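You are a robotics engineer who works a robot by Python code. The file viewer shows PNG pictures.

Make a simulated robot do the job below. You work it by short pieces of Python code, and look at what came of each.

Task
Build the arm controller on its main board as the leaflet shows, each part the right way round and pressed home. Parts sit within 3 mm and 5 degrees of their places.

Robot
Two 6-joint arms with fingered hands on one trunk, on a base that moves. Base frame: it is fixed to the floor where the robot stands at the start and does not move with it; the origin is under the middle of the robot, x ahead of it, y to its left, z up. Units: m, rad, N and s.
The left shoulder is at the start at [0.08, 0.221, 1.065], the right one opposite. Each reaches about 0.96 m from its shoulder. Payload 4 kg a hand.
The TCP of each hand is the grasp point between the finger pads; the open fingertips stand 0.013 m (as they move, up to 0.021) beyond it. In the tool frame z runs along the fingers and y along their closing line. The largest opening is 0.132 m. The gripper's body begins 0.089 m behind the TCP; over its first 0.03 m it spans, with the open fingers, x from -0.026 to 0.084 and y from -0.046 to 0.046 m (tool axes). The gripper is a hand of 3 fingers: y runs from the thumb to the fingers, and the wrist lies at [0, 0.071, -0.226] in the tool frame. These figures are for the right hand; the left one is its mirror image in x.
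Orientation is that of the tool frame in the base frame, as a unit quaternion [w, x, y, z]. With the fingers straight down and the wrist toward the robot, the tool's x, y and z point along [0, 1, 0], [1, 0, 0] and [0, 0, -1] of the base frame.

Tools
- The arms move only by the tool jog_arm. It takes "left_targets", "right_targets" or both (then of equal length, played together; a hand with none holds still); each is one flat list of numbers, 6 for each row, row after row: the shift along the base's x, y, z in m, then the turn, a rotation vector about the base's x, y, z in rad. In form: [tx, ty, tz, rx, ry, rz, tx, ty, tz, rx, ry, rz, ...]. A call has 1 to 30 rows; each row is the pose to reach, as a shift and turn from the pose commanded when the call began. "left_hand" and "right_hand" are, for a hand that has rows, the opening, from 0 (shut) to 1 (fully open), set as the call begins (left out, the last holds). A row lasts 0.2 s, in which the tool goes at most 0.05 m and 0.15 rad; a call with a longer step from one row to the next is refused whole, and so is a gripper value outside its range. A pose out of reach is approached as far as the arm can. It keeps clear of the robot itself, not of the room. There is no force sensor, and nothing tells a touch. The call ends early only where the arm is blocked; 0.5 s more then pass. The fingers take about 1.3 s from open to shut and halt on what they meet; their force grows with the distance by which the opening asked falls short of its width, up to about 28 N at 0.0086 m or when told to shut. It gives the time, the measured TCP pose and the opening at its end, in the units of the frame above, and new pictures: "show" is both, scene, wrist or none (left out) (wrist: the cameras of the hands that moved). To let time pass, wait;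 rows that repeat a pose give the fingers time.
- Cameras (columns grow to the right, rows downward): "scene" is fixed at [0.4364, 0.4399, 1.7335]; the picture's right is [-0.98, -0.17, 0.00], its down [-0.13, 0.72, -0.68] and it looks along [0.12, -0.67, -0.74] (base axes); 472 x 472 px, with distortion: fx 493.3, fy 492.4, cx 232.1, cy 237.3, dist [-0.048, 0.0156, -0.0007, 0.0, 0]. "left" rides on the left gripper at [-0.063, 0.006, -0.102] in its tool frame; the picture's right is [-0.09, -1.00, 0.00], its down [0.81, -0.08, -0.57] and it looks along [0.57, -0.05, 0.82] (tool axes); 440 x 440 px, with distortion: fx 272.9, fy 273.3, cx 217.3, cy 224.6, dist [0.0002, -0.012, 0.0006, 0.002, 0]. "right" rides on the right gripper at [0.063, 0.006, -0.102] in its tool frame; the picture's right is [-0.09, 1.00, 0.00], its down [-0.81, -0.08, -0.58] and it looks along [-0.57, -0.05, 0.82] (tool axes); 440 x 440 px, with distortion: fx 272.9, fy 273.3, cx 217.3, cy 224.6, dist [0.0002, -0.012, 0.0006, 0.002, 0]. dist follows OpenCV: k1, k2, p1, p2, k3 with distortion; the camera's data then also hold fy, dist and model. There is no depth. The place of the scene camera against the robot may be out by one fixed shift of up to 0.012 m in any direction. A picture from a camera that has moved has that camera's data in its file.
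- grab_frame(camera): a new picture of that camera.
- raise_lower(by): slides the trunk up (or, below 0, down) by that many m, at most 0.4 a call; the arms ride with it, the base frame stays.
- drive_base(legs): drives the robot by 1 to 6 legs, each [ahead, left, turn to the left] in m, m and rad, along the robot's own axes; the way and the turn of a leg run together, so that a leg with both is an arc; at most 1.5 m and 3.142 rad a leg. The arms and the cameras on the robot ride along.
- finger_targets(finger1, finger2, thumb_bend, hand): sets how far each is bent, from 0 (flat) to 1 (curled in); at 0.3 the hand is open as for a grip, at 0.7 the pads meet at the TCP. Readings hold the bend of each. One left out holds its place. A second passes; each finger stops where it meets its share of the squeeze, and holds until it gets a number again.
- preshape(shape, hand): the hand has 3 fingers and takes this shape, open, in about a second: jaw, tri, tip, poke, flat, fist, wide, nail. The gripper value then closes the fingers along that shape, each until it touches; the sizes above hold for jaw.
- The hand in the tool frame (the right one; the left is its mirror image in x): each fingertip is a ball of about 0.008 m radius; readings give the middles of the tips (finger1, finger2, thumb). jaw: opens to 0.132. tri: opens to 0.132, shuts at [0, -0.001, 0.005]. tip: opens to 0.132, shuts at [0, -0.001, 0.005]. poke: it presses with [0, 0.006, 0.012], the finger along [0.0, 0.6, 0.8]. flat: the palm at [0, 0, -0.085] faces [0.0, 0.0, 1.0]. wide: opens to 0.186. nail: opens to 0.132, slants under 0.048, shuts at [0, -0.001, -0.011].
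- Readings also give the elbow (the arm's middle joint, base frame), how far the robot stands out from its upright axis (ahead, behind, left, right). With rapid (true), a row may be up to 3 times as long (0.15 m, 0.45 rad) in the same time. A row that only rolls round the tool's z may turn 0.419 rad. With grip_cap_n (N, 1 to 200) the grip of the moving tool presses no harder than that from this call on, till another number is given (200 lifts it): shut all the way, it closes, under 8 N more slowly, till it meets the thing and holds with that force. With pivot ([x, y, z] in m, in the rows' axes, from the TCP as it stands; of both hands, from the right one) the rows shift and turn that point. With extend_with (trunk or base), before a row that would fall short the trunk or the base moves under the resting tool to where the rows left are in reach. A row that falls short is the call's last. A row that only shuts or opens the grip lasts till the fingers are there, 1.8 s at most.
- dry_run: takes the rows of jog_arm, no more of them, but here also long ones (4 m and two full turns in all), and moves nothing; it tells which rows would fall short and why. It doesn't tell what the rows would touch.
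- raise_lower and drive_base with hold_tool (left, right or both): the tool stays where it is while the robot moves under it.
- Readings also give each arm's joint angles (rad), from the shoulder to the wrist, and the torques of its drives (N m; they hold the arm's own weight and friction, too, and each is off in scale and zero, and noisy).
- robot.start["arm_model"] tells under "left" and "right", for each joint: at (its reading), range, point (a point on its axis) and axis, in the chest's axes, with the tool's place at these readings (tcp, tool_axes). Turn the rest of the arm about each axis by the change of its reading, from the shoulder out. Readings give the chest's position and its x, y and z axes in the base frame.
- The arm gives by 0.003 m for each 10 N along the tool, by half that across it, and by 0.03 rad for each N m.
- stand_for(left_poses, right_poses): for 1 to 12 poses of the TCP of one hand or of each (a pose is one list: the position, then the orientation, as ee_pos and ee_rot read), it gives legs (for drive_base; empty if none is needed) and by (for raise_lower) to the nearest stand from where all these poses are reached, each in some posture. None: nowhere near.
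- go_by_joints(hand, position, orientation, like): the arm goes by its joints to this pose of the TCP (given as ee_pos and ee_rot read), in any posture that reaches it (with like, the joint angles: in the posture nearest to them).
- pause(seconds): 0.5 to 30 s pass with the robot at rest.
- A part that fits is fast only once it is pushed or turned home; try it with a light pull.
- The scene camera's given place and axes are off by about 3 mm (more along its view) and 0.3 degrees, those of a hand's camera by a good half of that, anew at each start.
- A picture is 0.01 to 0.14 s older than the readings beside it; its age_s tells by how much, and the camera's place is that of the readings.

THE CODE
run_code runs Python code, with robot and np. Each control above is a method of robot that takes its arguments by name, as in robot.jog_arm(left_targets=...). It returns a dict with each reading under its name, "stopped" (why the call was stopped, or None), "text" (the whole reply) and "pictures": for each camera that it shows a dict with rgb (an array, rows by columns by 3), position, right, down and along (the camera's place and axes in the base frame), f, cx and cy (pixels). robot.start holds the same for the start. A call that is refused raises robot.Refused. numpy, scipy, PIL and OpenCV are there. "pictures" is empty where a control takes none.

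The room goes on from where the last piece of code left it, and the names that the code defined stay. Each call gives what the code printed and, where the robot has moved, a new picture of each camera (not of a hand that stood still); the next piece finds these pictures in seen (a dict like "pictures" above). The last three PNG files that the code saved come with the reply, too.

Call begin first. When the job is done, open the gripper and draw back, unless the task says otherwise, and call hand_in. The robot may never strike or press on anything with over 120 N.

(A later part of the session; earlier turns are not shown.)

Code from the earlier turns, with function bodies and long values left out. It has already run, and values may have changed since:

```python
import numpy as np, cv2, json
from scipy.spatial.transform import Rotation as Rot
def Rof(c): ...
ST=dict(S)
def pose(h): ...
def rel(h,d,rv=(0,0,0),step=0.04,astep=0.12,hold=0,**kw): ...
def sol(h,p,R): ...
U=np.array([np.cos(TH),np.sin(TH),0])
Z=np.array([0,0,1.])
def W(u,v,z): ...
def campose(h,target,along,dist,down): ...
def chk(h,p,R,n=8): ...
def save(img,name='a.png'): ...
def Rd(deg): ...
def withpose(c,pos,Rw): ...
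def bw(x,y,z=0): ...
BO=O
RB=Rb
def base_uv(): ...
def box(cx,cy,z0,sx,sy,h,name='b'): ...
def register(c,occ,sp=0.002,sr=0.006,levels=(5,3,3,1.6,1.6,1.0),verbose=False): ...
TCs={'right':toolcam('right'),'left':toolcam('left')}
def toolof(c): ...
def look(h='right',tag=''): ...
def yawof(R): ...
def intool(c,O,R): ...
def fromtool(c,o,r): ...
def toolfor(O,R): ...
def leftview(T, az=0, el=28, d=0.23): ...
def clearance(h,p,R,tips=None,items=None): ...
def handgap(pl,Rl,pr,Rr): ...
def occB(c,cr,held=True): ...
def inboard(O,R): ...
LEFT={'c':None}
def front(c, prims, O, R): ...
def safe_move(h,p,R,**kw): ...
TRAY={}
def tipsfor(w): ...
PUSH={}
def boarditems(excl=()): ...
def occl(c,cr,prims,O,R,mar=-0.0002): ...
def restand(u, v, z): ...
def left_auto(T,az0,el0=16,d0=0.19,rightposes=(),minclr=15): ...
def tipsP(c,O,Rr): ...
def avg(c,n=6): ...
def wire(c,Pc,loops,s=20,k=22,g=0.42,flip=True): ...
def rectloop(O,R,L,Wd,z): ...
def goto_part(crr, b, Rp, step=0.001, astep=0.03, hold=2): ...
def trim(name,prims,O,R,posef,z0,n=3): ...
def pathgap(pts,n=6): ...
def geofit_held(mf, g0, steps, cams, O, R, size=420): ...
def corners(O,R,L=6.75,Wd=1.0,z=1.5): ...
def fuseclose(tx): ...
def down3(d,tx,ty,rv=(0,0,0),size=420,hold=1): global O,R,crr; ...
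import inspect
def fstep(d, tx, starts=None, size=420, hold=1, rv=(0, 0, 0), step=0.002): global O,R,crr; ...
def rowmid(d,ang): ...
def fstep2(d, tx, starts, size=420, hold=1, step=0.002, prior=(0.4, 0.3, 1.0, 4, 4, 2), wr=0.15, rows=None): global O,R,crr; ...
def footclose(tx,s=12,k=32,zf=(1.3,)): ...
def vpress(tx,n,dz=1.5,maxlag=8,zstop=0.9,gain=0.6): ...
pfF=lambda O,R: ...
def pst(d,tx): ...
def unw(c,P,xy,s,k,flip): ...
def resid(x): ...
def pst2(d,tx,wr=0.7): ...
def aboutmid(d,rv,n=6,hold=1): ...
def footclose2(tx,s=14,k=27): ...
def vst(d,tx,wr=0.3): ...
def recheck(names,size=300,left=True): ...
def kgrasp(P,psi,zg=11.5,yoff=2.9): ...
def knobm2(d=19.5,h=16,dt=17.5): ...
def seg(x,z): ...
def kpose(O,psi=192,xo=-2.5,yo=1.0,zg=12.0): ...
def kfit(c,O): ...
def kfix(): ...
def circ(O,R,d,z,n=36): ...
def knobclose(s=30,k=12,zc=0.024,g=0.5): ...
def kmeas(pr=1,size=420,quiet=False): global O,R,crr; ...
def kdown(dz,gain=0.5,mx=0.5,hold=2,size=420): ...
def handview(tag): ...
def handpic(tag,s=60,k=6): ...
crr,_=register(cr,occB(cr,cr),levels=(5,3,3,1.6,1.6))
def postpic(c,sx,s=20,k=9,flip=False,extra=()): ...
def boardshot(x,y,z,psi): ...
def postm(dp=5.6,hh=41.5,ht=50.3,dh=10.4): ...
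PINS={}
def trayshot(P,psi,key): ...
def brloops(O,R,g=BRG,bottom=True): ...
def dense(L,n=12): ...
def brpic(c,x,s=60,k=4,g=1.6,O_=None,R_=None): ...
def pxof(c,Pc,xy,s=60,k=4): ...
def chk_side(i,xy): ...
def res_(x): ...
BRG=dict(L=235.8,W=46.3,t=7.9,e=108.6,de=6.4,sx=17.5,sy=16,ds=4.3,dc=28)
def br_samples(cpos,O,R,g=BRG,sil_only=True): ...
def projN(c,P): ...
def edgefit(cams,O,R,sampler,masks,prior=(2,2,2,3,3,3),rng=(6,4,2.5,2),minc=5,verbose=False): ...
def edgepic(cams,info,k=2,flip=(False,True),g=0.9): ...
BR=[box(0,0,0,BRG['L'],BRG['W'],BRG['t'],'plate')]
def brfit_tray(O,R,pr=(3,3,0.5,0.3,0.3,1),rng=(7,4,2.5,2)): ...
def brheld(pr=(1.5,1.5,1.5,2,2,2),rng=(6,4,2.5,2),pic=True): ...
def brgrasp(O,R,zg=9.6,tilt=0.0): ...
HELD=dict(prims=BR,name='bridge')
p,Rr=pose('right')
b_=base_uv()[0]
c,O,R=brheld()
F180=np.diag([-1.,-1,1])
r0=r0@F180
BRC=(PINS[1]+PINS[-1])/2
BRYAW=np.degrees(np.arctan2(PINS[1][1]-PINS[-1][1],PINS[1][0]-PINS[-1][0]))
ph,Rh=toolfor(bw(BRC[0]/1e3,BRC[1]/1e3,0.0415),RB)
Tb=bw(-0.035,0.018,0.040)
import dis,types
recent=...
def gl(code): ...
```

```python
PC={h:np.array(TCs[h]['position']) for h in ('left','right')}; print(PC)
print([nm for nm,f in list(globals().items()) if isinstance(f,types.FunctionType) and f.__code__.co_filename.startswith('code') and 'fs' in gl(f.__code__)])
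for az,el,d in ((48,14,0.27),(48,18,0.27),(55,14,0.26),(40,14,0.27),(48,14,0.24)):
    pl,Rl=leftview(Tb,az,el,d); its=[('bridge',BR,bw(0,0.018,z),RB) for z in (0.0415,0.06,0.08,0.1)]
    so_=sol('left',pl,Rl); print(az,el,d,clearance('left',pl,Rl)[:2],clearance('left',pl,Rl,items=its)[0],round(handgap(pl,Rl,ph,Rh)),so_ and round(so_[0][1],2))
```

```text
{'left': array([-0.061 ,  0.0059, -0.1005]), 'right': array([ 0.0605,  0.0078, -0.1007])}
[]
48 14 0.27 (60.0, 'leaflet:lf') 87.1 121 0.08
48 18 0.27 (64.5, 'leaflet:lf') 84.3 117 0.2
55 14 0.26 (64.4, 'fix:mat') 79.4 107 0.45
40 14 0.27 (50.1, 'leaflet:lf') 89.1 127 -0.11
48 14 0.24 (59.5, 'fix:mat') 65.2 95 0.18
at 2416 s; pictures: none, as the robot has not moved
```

```python
left_auto(Tb,52,15,0.25,rightposes=[(ph,Rh),(ph+Z*0.07,Rh)])
p,Rr=pose('right'); safe_move('right',np.r_[ph[:2],0.92],Rh,step=0.02,astep=0.06); safe_move('right',ph+Z*0.024,Rh,step=0.01,hold=2)
def brmeas(pr=(1,1,1,1,1,1),rng=(5,3,2),pic=True,left=True,quiet=False):
    global crr,O,R
    cr=avg(look('right'),2); crr,n1=register(cr,occB(cr,cr),levels=(5,3,3,1.6,1.6)); cams=[crr]; n2=0
    O,R=fromtool(crr,HELD['o'],HELD['r'])
    if left:
        cl=avg(look('left'),2)
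        if LEFT['c'] is not None and np.linalg.norm(LEFT['c']['p']-cl['p'])<0.003:
            cl=withpose(cl,LEFT['c']['position'],Rof(LEFT['c']).T); clr,n2=register(cl,occB(cl,crr),sp=0.001,sr=0.003,levels=(3,1.6,1.6))
        else: clr,n2=register(cl,occB(cl,crr),sp=0.003,sr=0.008,levels=(8,5,5,3,3,1.6,1.6))
        LEFT['c']=clr; cams.append(clr)
    ms=[occl(c,crr,BR,O,R)|front(c,BR,O,R) for c in cams]
    O,R,info=edgefit(cams,O,R,br_samples,ms,prior=pr,rng=rng,minc=4); HELD['o'],HELD['r']=intool(crr,O,R); HELD['cams']=cams
    b,a=inboard(O,R); H=[RB.T@(O+R@np.array([s*BRG['e'],0,0])*1e-3-BO)*1000 for s in (-1,1)]; HELD['H']=H
    tc=RB.T@(toolof(crr)[0]-BO)*1000; PUSH['lag']=tc[2]-PUSH['cmd']
    if not quiet: print('mid',np.round(b,2),np.round(a,2),'holes L',np.round(H[0]-[*PINS[-1][:2],0],2),'R',np.round(H[1]-[*PINS[1][:2],0],2),'lag %.1f'%PUSH['lag'],'slip',np.round(info['x'],1),'rms',np.round([t or 0 for t in info['rms']],2),info['n'],'ncc',np.round([n1 or 0,n2 or 0],2),ST['right_joint torques'][1:4:2])
    if pic: save(edgepic(cams,info,k=2)[::1],'a.png')
    return b,a
b,a=brmeas(pr=(1.5,1.5,1.5,1,1,1),rng=(6,4,2.5,2))
```

```text
left view 52 15 0.25
left clr (64.6, 'fix:mat', 3) [np.float64(99.9), np.float64(120.5), np.float64(207.7)]
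mid [ 0.2  17.75 64.86] [-1.   -0.04  0.26] holes L [ 0.02 -0.94 64.78] R [ 0.26  0.29 64.93] lag 61.8 slip [ 0.3 -0.2  0.2 -0.7 -0.2  0. ] rms [0.41 0.46] [198, 133] ncc [0.31 0.83] [14.09, 6.06]
at 2430 s; pictures: scene, right, left, a.png
```

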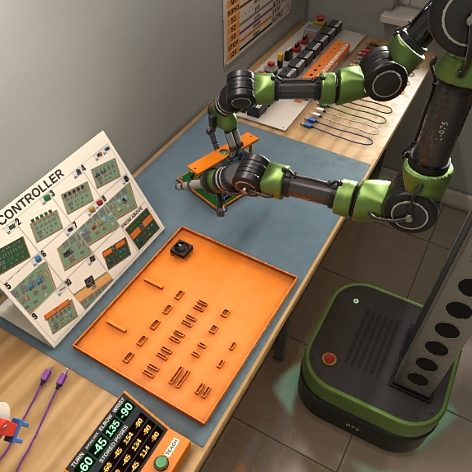

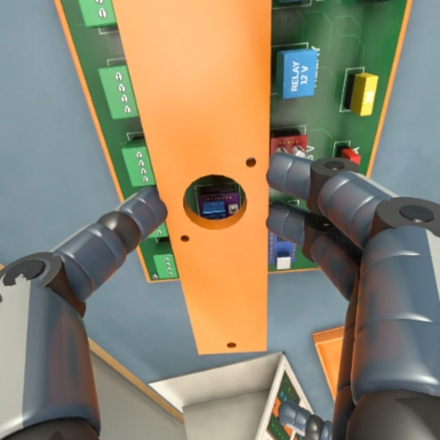

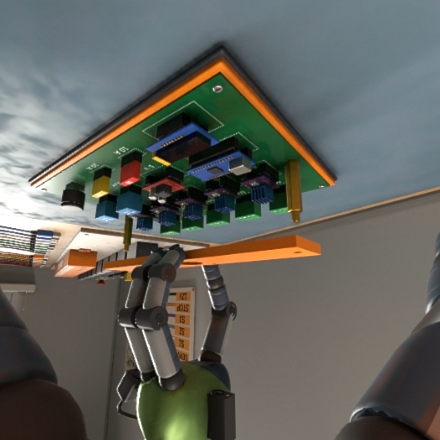

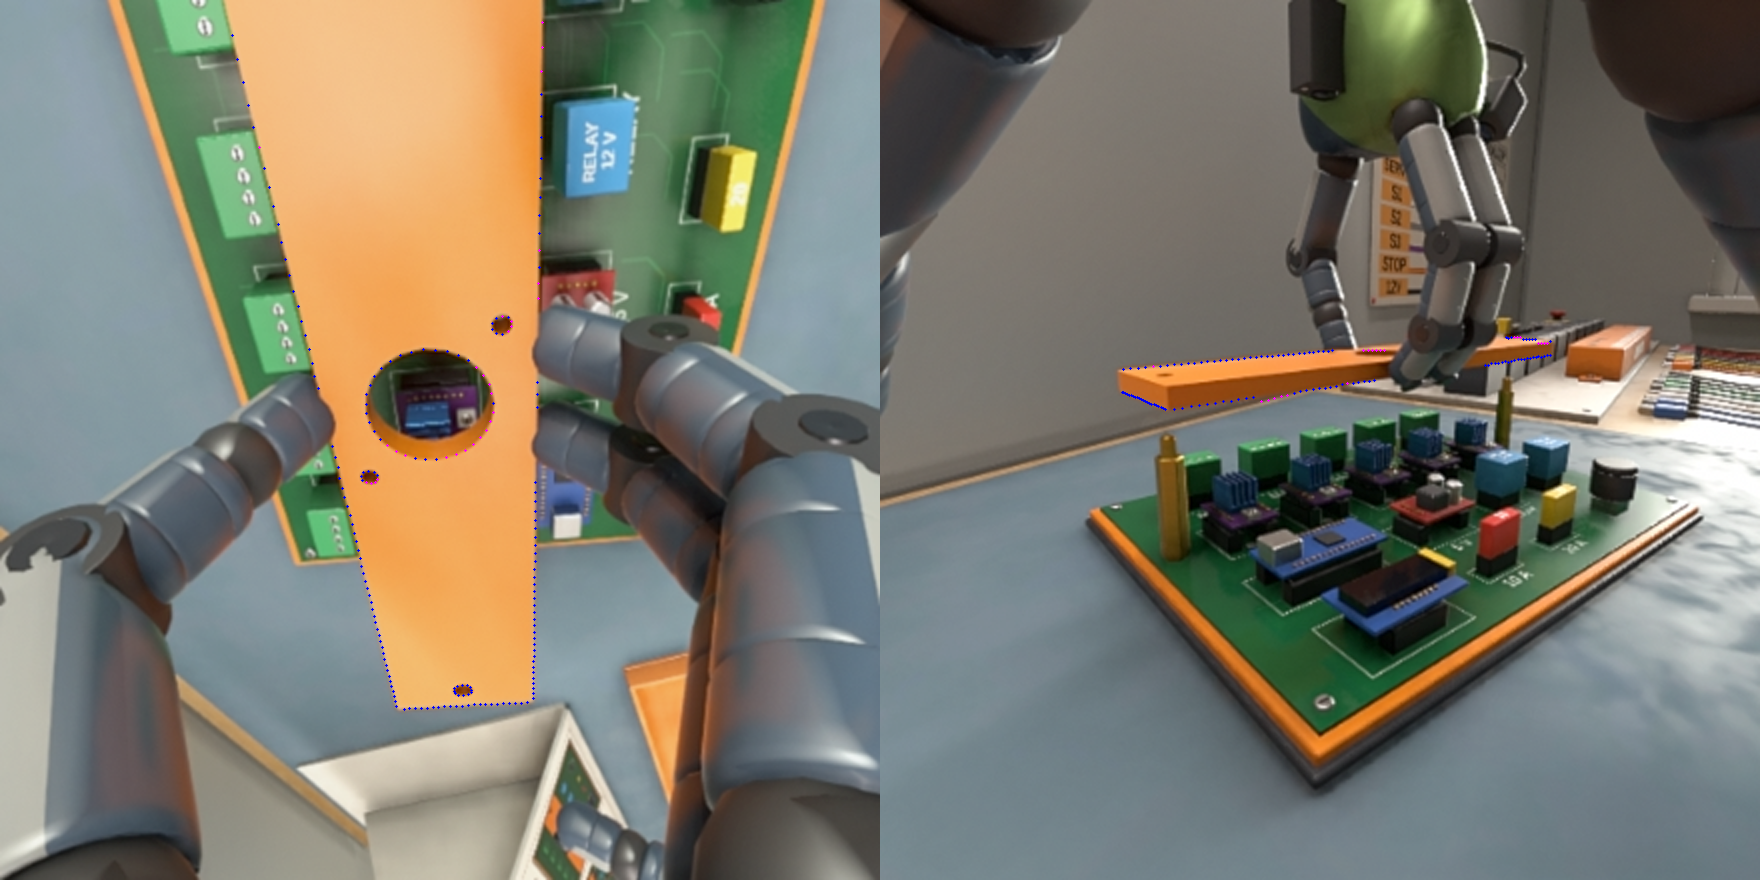

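```python
c=HELD['cams'][0]; m=occB(c,c); im=c['rgb'].copy(); im[m]=(im[m]*0.4).astype(im.dtype)
save(cv2.resize(im,None,fx=2,fy=2),'b.png')
```

```text
at 2430 s; pictures: b.png
```

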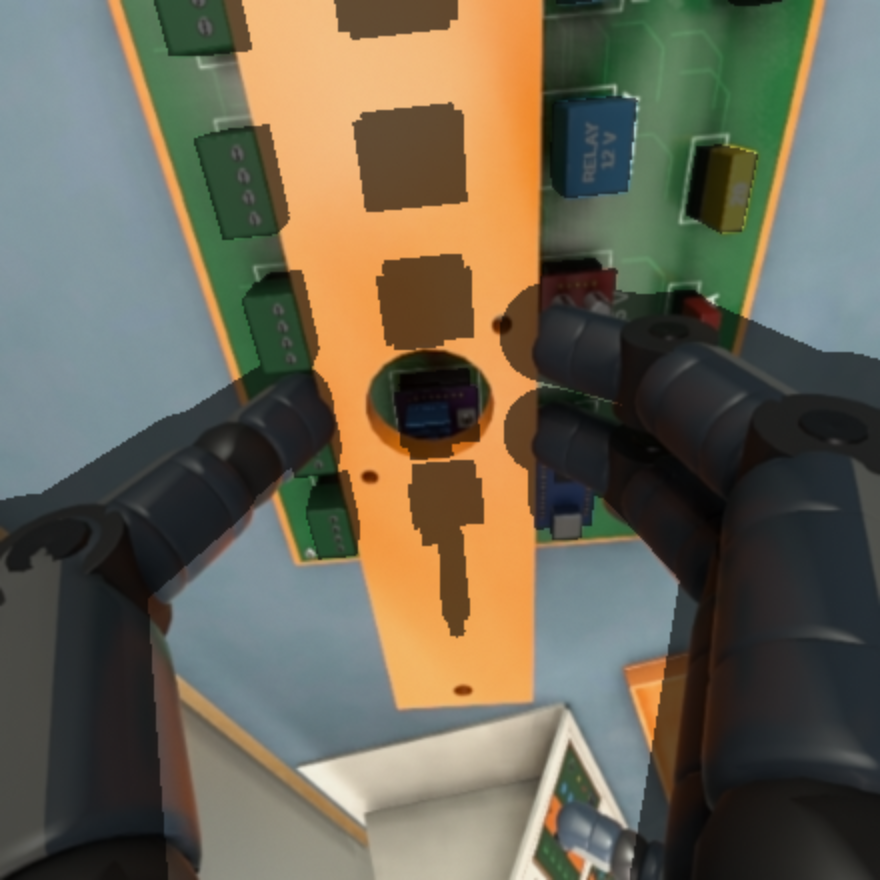

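```python
xs=np.linspace(-BRG['L']/2,BRG['L']/2,15); BRS=[box((a_+b_)/2,0,0,b_-a_+0.01,BRG['W'],BRG['t'],'plate') for a_,b_ in zip(xs[:-1],xs[1:])]
HELD['prims']=BRS; PUSH['cmd']=(RB.T@(toolof(crr)[0]-BO)*1000)[2]
b,a=brmeas(pr=(1.5,1.5,1.5,1,1,1),rng=(6,4,2.5,2))
print(np.round(HELD['cams'][0]['dx']*1000,2),np.round(np.sqrt(np.diag(HELD['cams'][0]['cov']))*1000,2))
def brclose(s=22,k=10):
    cl=avg(HELD['cams'][1],6); out=[]
    for sx in (-1,1):
        Sf=bw(*(np.r_[PINS[sx][:2],0]/1e3)); Hc=O+R@np.array([sx*BRG['e'],0,0])*1e-3
        loops=dense([(circ(Sf,RB,5.6,49.3),(0,255,255)),(circ(Sf,RB,10,41.5),(0,255,255)),(circ(Hc,R,6.4,0),(255,255,255)),(circ(Hc,R,6.4,BRG['t']),(0,0,255)),(rectloop(O,R,BRG['L'],BRG['W'],0),(0,0,255)),(rectloop(O,R,BRG['L'],BRG['W'],BRG['t']),(0,0,255))],24)
        ss,kk=(36,10) if sx<0 else (24,15)
        out.append(wire(cl,Sf+Z*0.050,loops,s=ss,k=kk,g=0.7))
    save(np.vstack(out),'b.png')
brclose()
```

```text
mid [ 0.26 17.78 64.89] [-0.99 -0.06  0.27] holes L [ 0.08 -0.93 64.78] R [ 0.31  0.33 65.  ] lag 0.0 slip [ 0.1 -0.  -0.   0.   0.1 -0. ] rms [0.46 0.47] [197, 134] ncc [0.86 0.83] [14.09, 6.06]
[ 1.18  0.18 -0.83  3.1   2.81 -2.29] [0.34 0.34 0.1  1.76 1.82 0.6 ]
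at 2430 s; pictures: a.png, b.png
```

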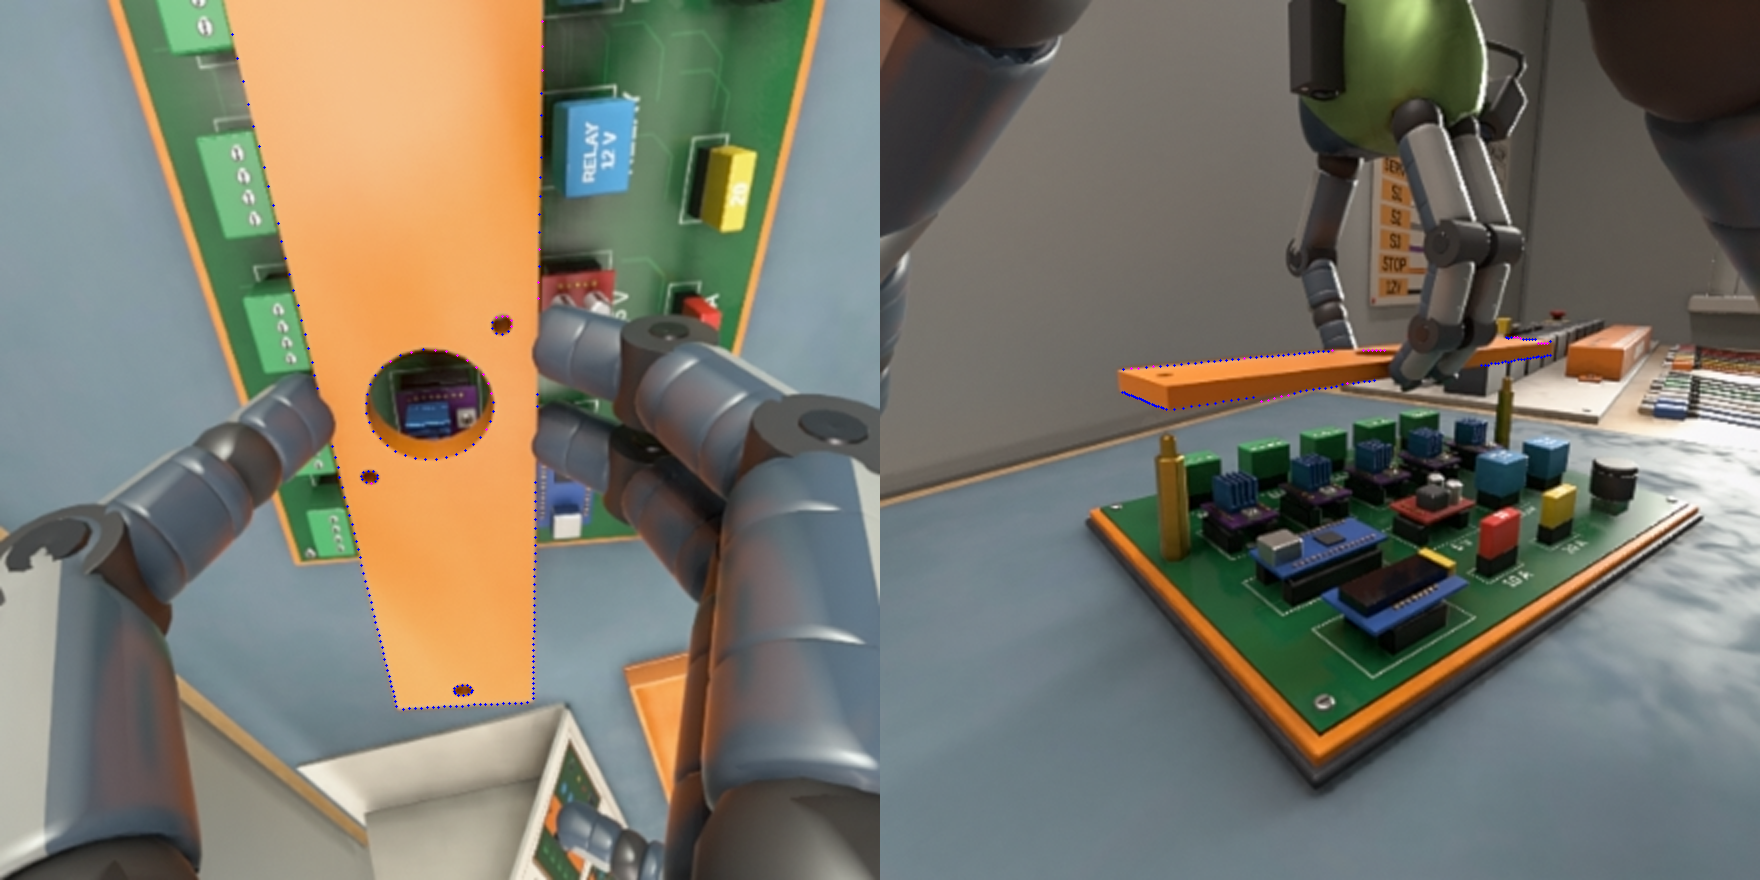

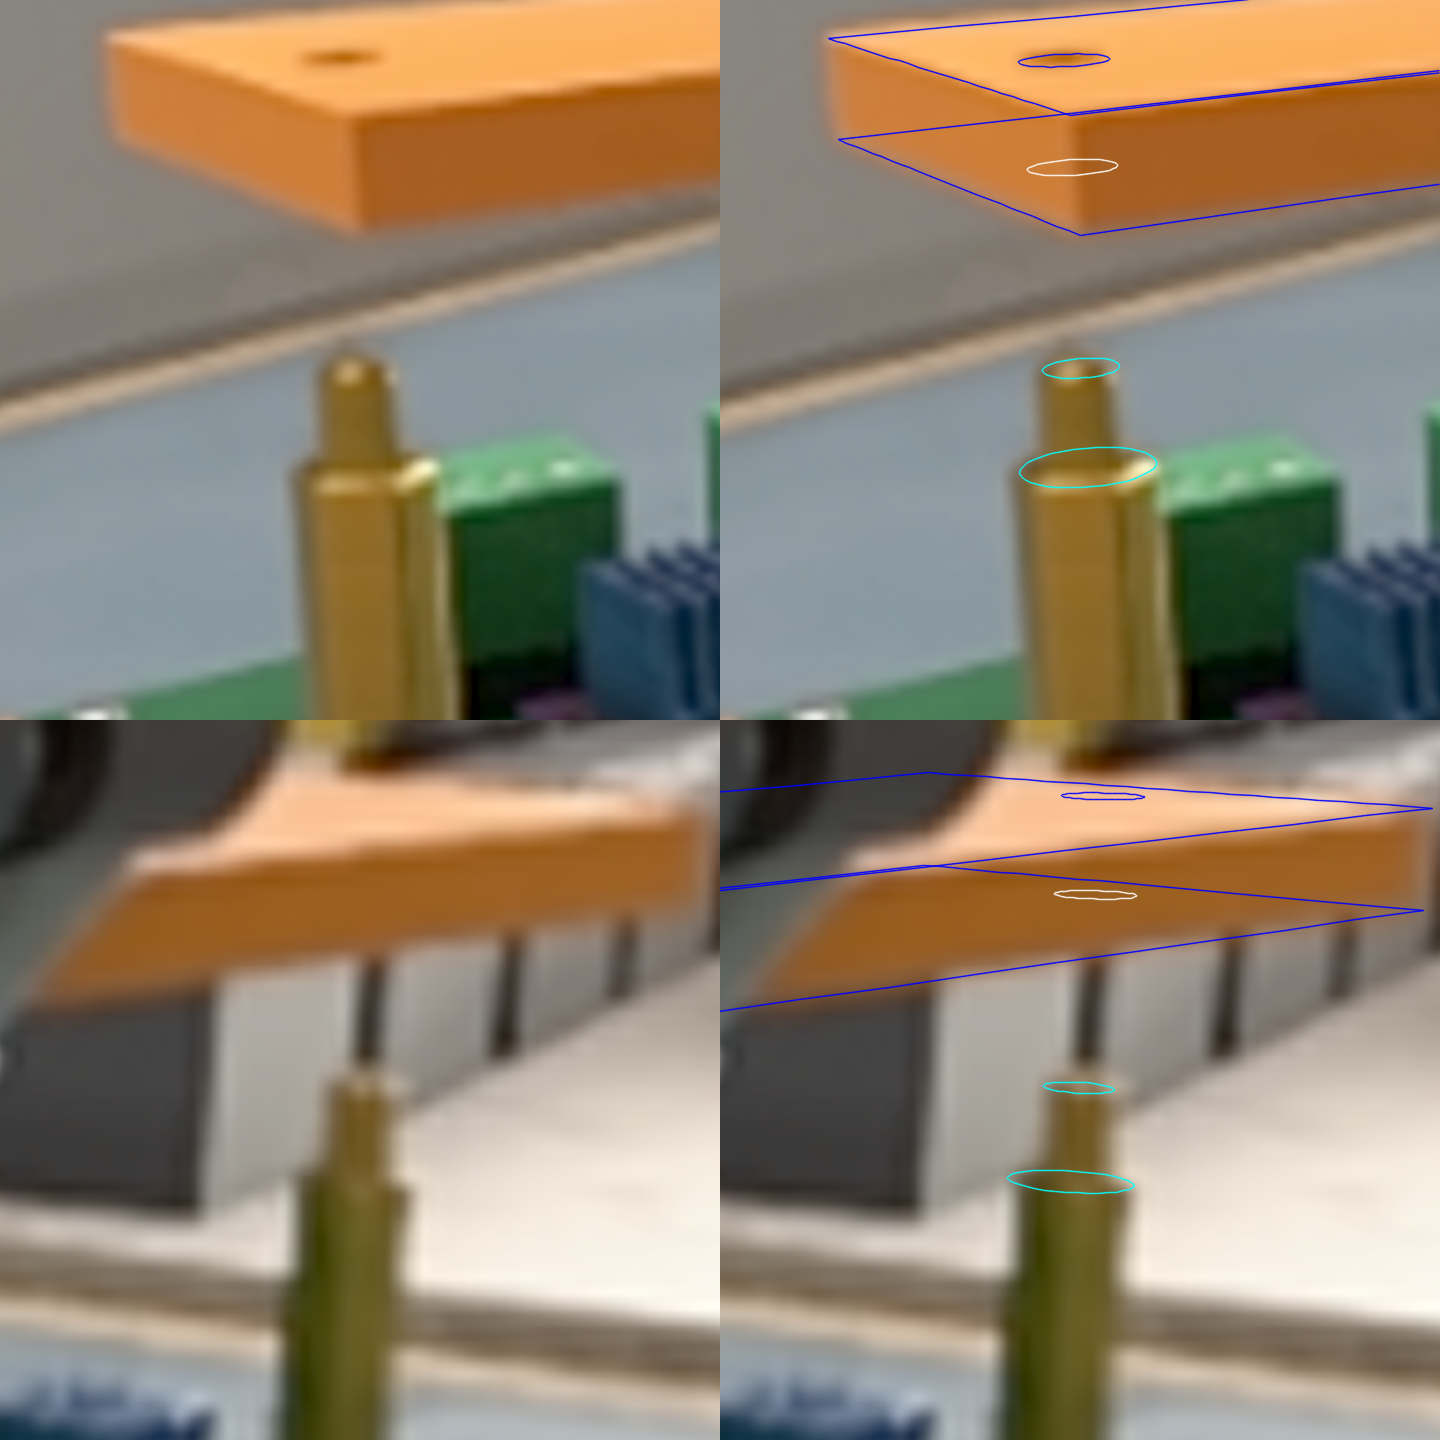

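```python
import inspect
b,a=brmeas()
Rp=Rot.from_euler('z',-0.06,degrees=True).as_matrix()
goto_part(crr,(0.06,18.08,54.0),Rp,step=0.002,hold=3); PUSH['cmd']-= (b[2]-54.0)
b,a=brmeas(); brclose()
```

```text
mid [ 0.27 17.77 64.88] [-1.   -0.04  0.27] holes L [ 0.09 -0.94 64.8 ] R [ 0.33  0.32 64.96] lag 0.0 slip [-0.  0. -0. -0.  0.  0.] rms [0.44 0.46] [197, 134] ncc [0.86 0.83] [14.09, 6.06]
mid [-0.2  18.9  53.12] [-0.23 -0.24 -0.22] holes L [-0.38  1.13 52.66] R [-0.14  0.52 53.58] lag -1.2 slip [ 0.2 -0.1  0.4 -0.2 -0.1 -0.1] rms [0.44 0.4 ] [198, 129] ncc [0.87 0.83] [14.09, 5.94]
at 2432 s; pictures: scene, right, a.png, b.png
```

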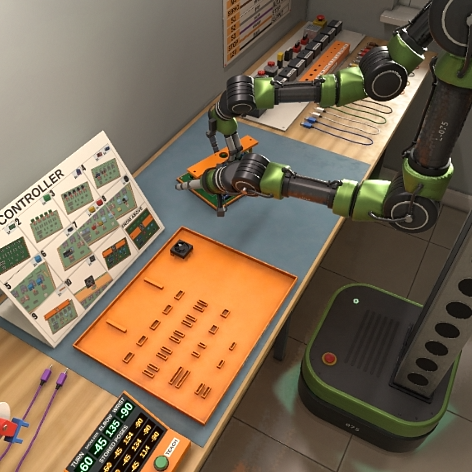

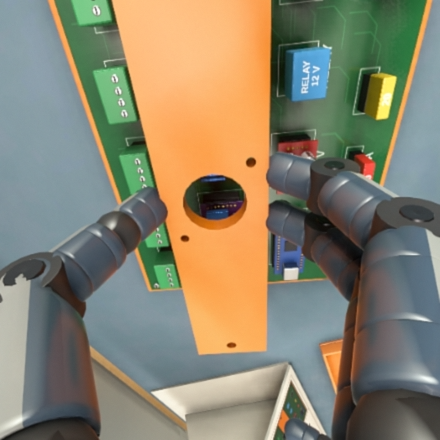

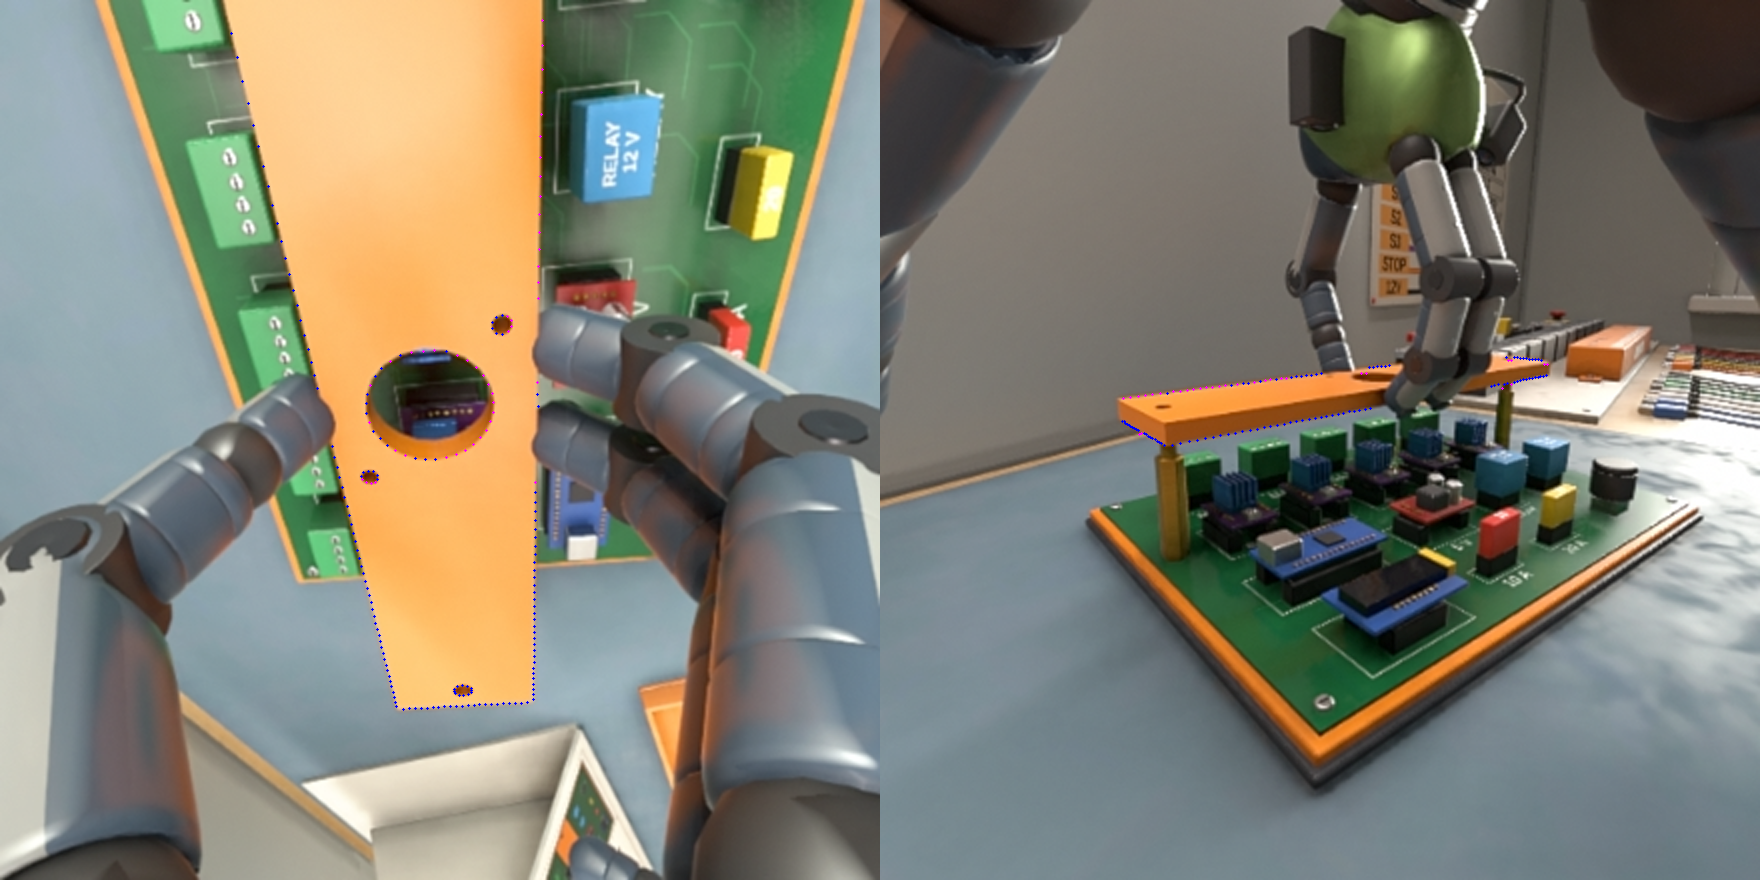

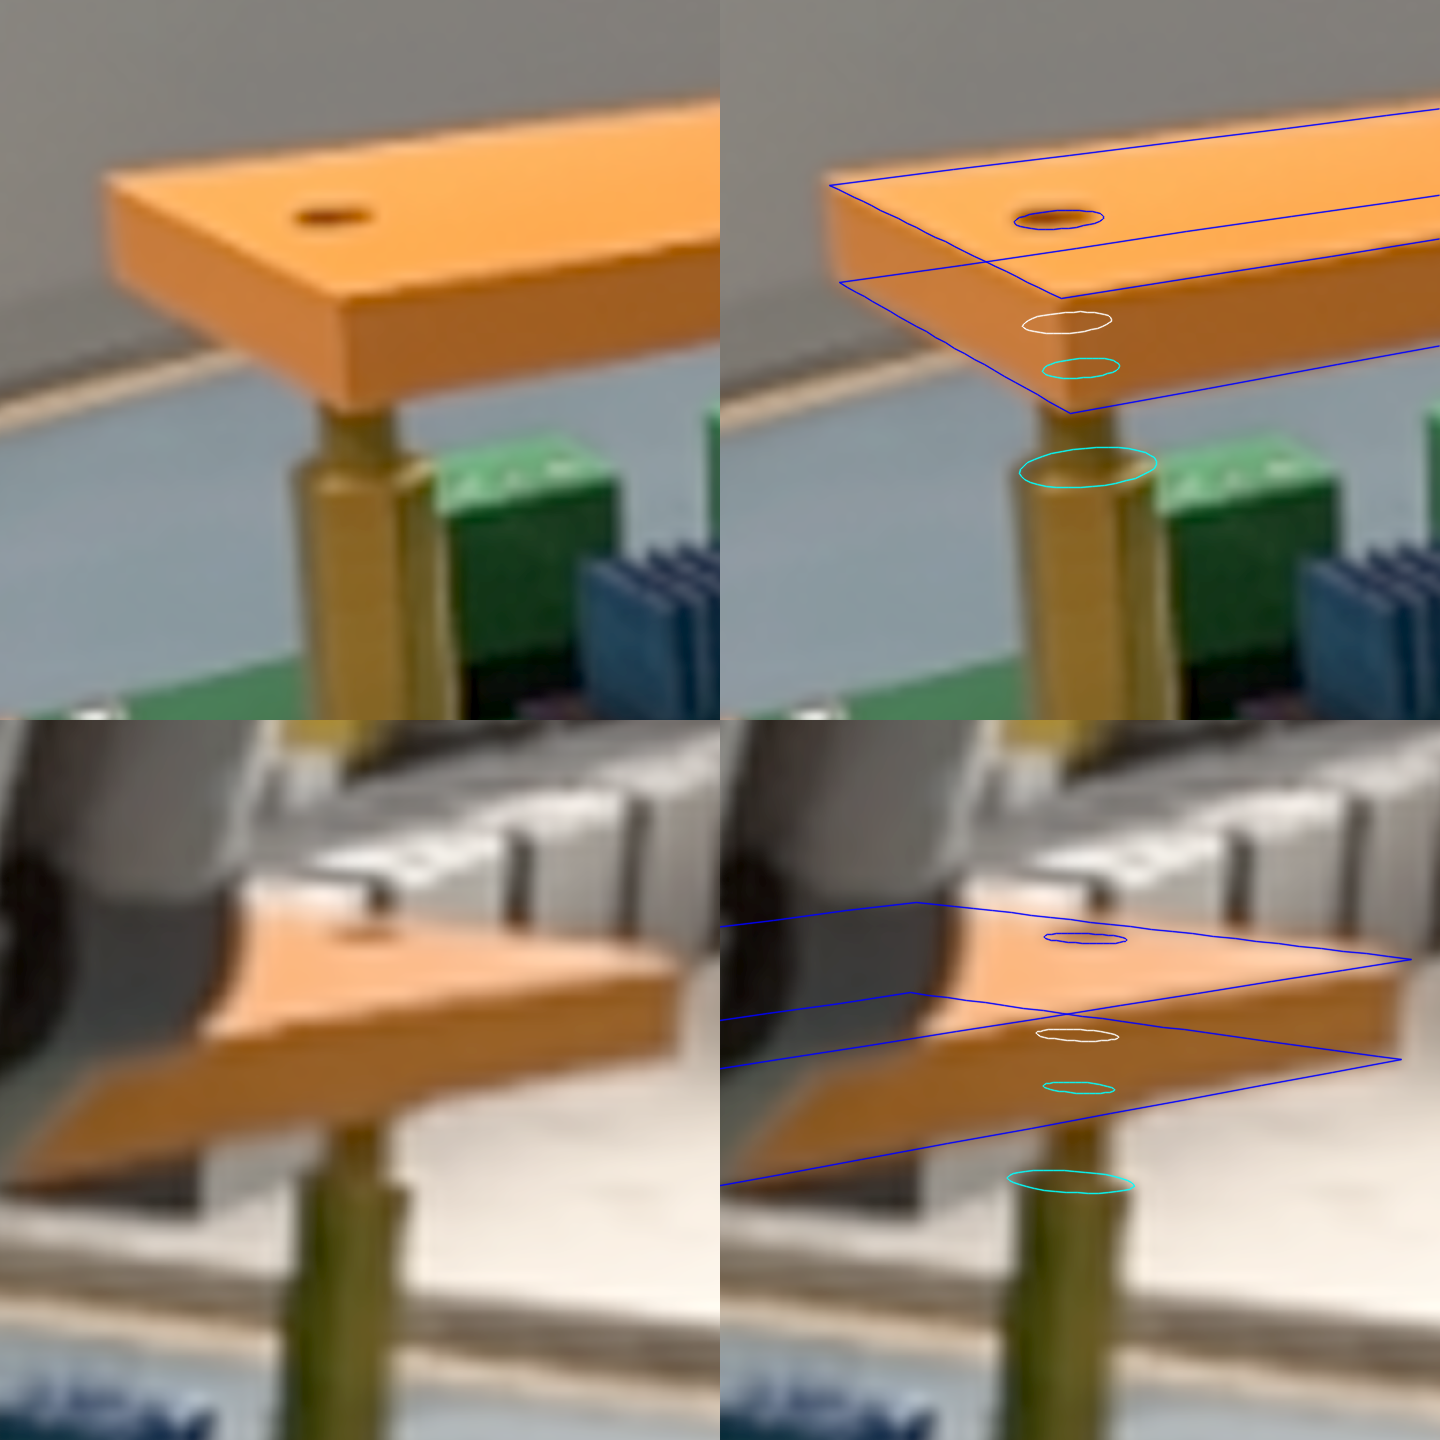

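```python
def brstep(z,gain=1.0,**kw):
    b,a=inboard(O,R)
    tgt=np.array([b[0]+gain*(0.06-b[0]),b[1]+gain*(18.08-b[1]),z])
    goto_part(crr,tgt,Rp,step=0.001,hold=3); PUSH['cmd']-=(b[2]-z)
    return brmeas(**kw)
PUSH['cmd']=(RB.T@(toolof(crr)[0]-BO)*1000)[2]
b,a=brstep(51.5,0.8,pic=False)
b,a=brstep(50.5,0.6,pic=False); brclose()
```

```text
mid [ 0.57 18.26 51.87] [-0.28 -0.24 -0.23] holes L [ 0.38  0.5  51.41] R [ 0.62 -0.13 52.33] lag 0.5 slip [ 0.   0.1 -0.1 -0.1  0.1  0. ] rms [0.45 0.43] [199, 132] ncc [0.87 0.83] [13.59, 6.6]
mid [ 0.52 17.24 50.81] [1.53 0.2  0.32] holes L [ 0.34 -1.58 51.18] R [ 0.57 -0.1  50.45] lag 1.3 slip [-0.5 -0.5 -0.5  1.3  0.   0.1] rms [0.22 0.21] [198, 130] ncc [0.86 0.83] [14.35, 5.91]
at 2434 s; pictures: scene, b.png
```

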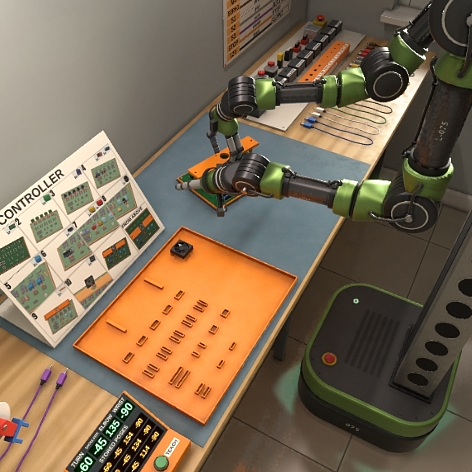

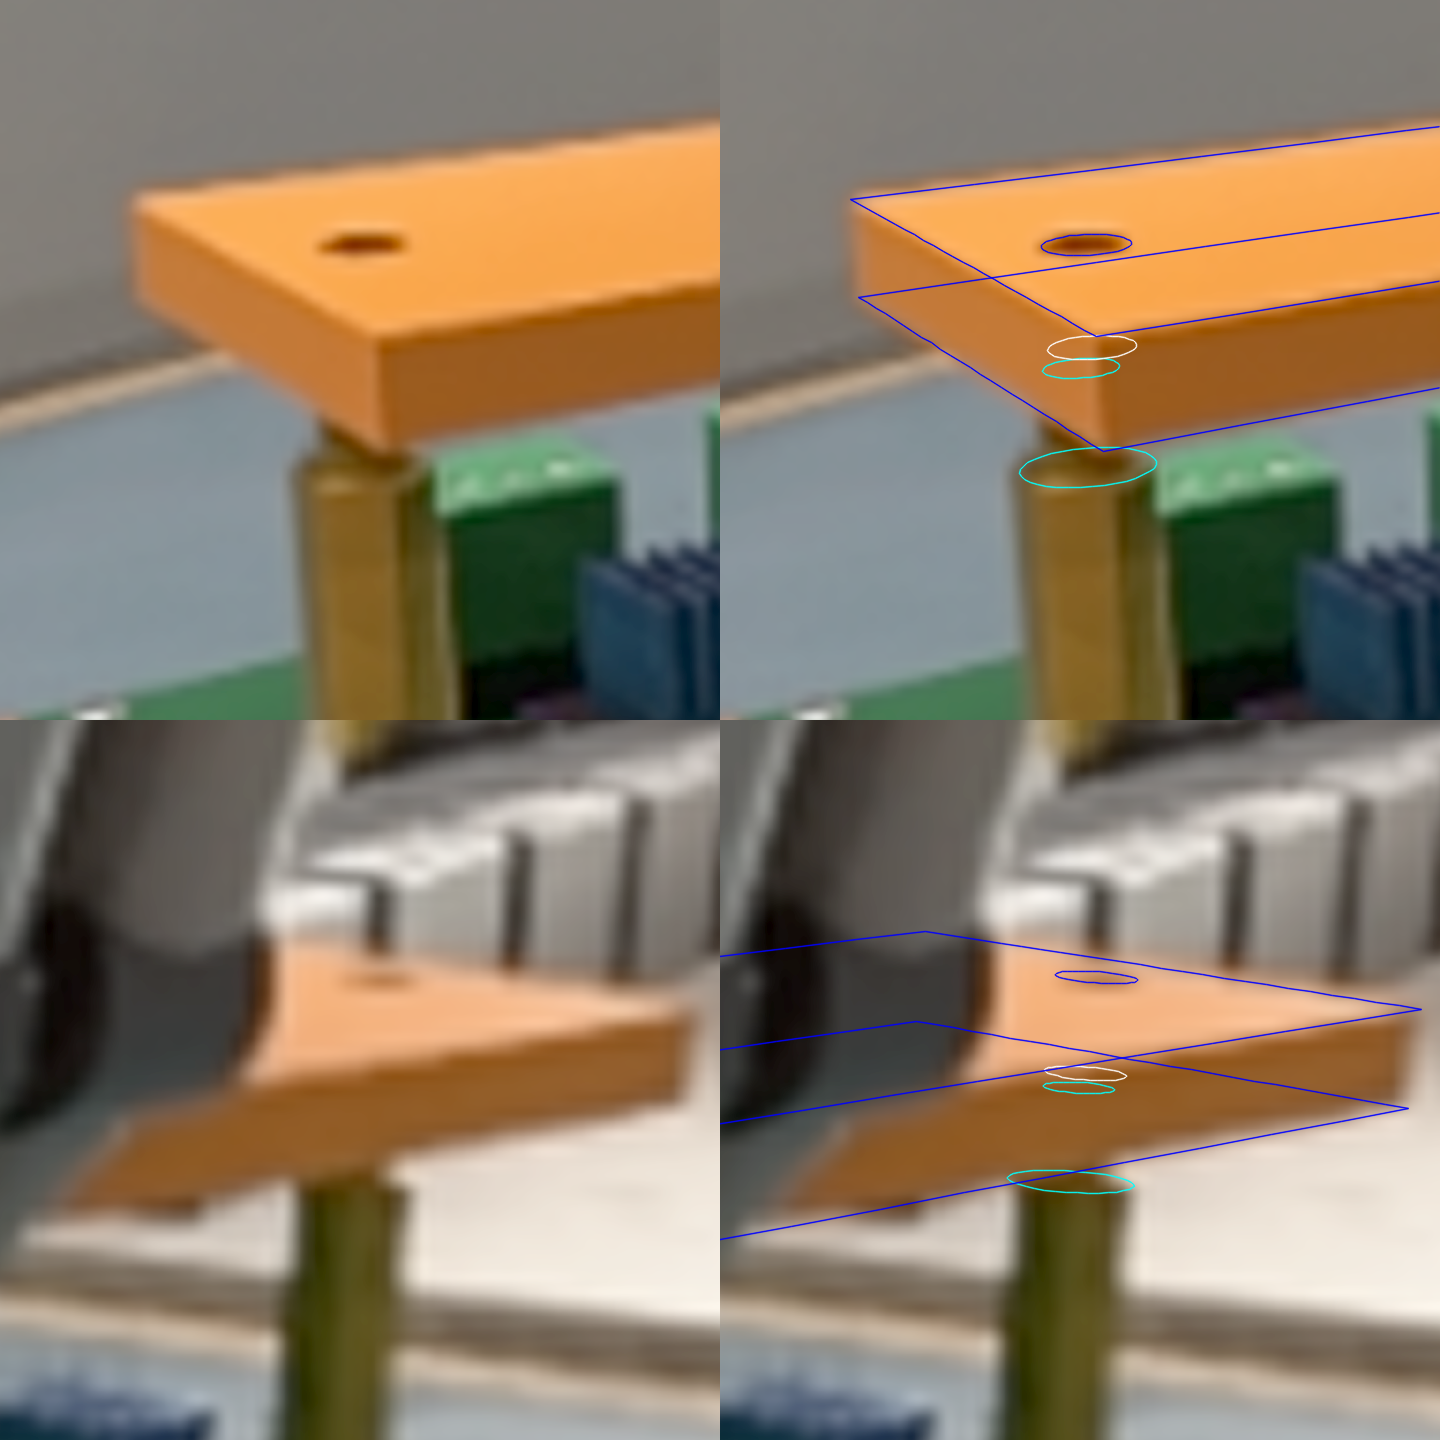

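```python
b,a=brmeas(pic=False)
b,a=brmeas(pic=False)
print(np.round(tipsP(crr,O,R),1).tolist(),ST['right_grip_width'])
```

```text
mid [ 0.53 17.26 50.79] [1.52 0.19 0.32] holes L [ 0.35 -1.56 51.15] R [ 0.58 -0.08 50.44] lag 1.3 slip [ 0. -0. -0. -0.  0. -0.] rms [0.24 0.21] [199, 130] ncc [0.86 0.83] [14.35, 5.91]
mid [ 0.53 17.27 50.79] [1.51 0.19 0.33] holes L [ 0.35 -1.54 51.14] R [ 0.58 -0.06 50.44] lag 1.3 slip [0. 0. 0. 0. 0. 0.] rms [0.25 0.22] [199, 131] ncc [0.86 0.83] [14.35, 5.91]
[[11.9, -27.4, 3.4], [-12.7, -27.9, 3.8], [-0.1, 29.7, 4.2]] 0.0414
at 2434 s; pictures: none, as the robot has not moved
```

```python
b,a=inboard(O,R)
Rp2=Rot.from_euler('xyz',[0.5,0.05,0.03],degrees=True).as_matrix()
goto_part(crr,(0.2,17.85,50.8),Rp2,step=0.001,hold=3)
b,a=brmeas(pic=False); print(np.round(tipsP(crr,O,R),1).tolist(),ST['right_grip_width'])
```

```text
mid [-0.29 17.62 50.53] [ 1.12  0.08 -0.18] holes L [-0.47 -0.23 50.69] R [-0.23 -0.68 50.37] lag 0.9 slip [ 0.2 -0.2  0.2  0.4  0.  -0. ] rms [0.4  0.35] [199, 130] ncc [0.85 0.83] [13.54, 6.39]
[[11.6, -27.2, 3.5], [-13.0, -27.7, 3.8], [-0.4, 29.8, 3.8]] 0.0413
at 2435 s; pictures: scene
```

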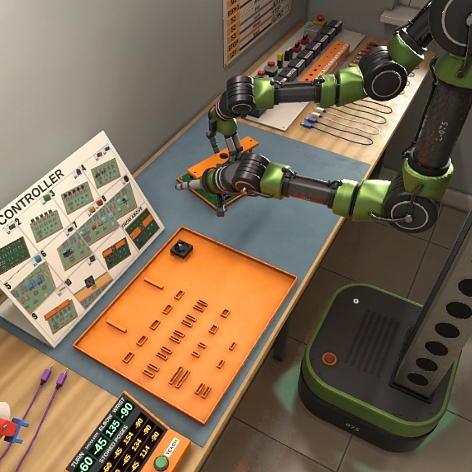

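```python
def brdown(d,dx=0,dy=0,**kw):
    rel('right',RB@np.array([dx,dy,-d])*1e-3,step=0.00075,hold=2); PUSH['cmd']-=d
    r=brmeas(**kw); print('   tips',np.round(tipsP(crr,O,R),1).tolist(),ST['right_grip_width']); return r
b,a=brdown(1.5,0.2,0.3,pic=False)
b,a=brdown(1.5,pic=False); brclose()
```

```text
mid [ 0.38 18.58 49.5 ] [ 1.16  0.03 -0.22] holes L [ 0.19  0.8  49.57] R [ 0.43  0.19 49.43] lag 1.2 slip [ 0.1  0.   0.2  0.2 -0.  -0. ] rms [0.41 0.3 ] [198, 133] ncc [0.87 0.83] [13.75, 5.94]
   tips [[11.6, -27.2, 3.4], [-13.0, -27.7, 3.8], [-0.5, 29.8, 3.5]] 0.0413
mid [-0.15 18.44 47.47] [ 1.18  1.02 -0.17] holes L [-0.31  0.55 49.4 ] R [-0.11  0.18 45.54] lag 0.9 slip [-0.4  0.  -0.3 -0.2  0.8  0.1] rms [0.28 0.36] [200, 131] ncc [0.84 0.83] [13.95, 5.95]
   tips [[11.9, -27.2, 3.8], [-12.7, -27.7, 3.8], [-0.1, 29.8, 3.9]] 0.0413
at 2437 s; pictures: scene, right, b.png
```

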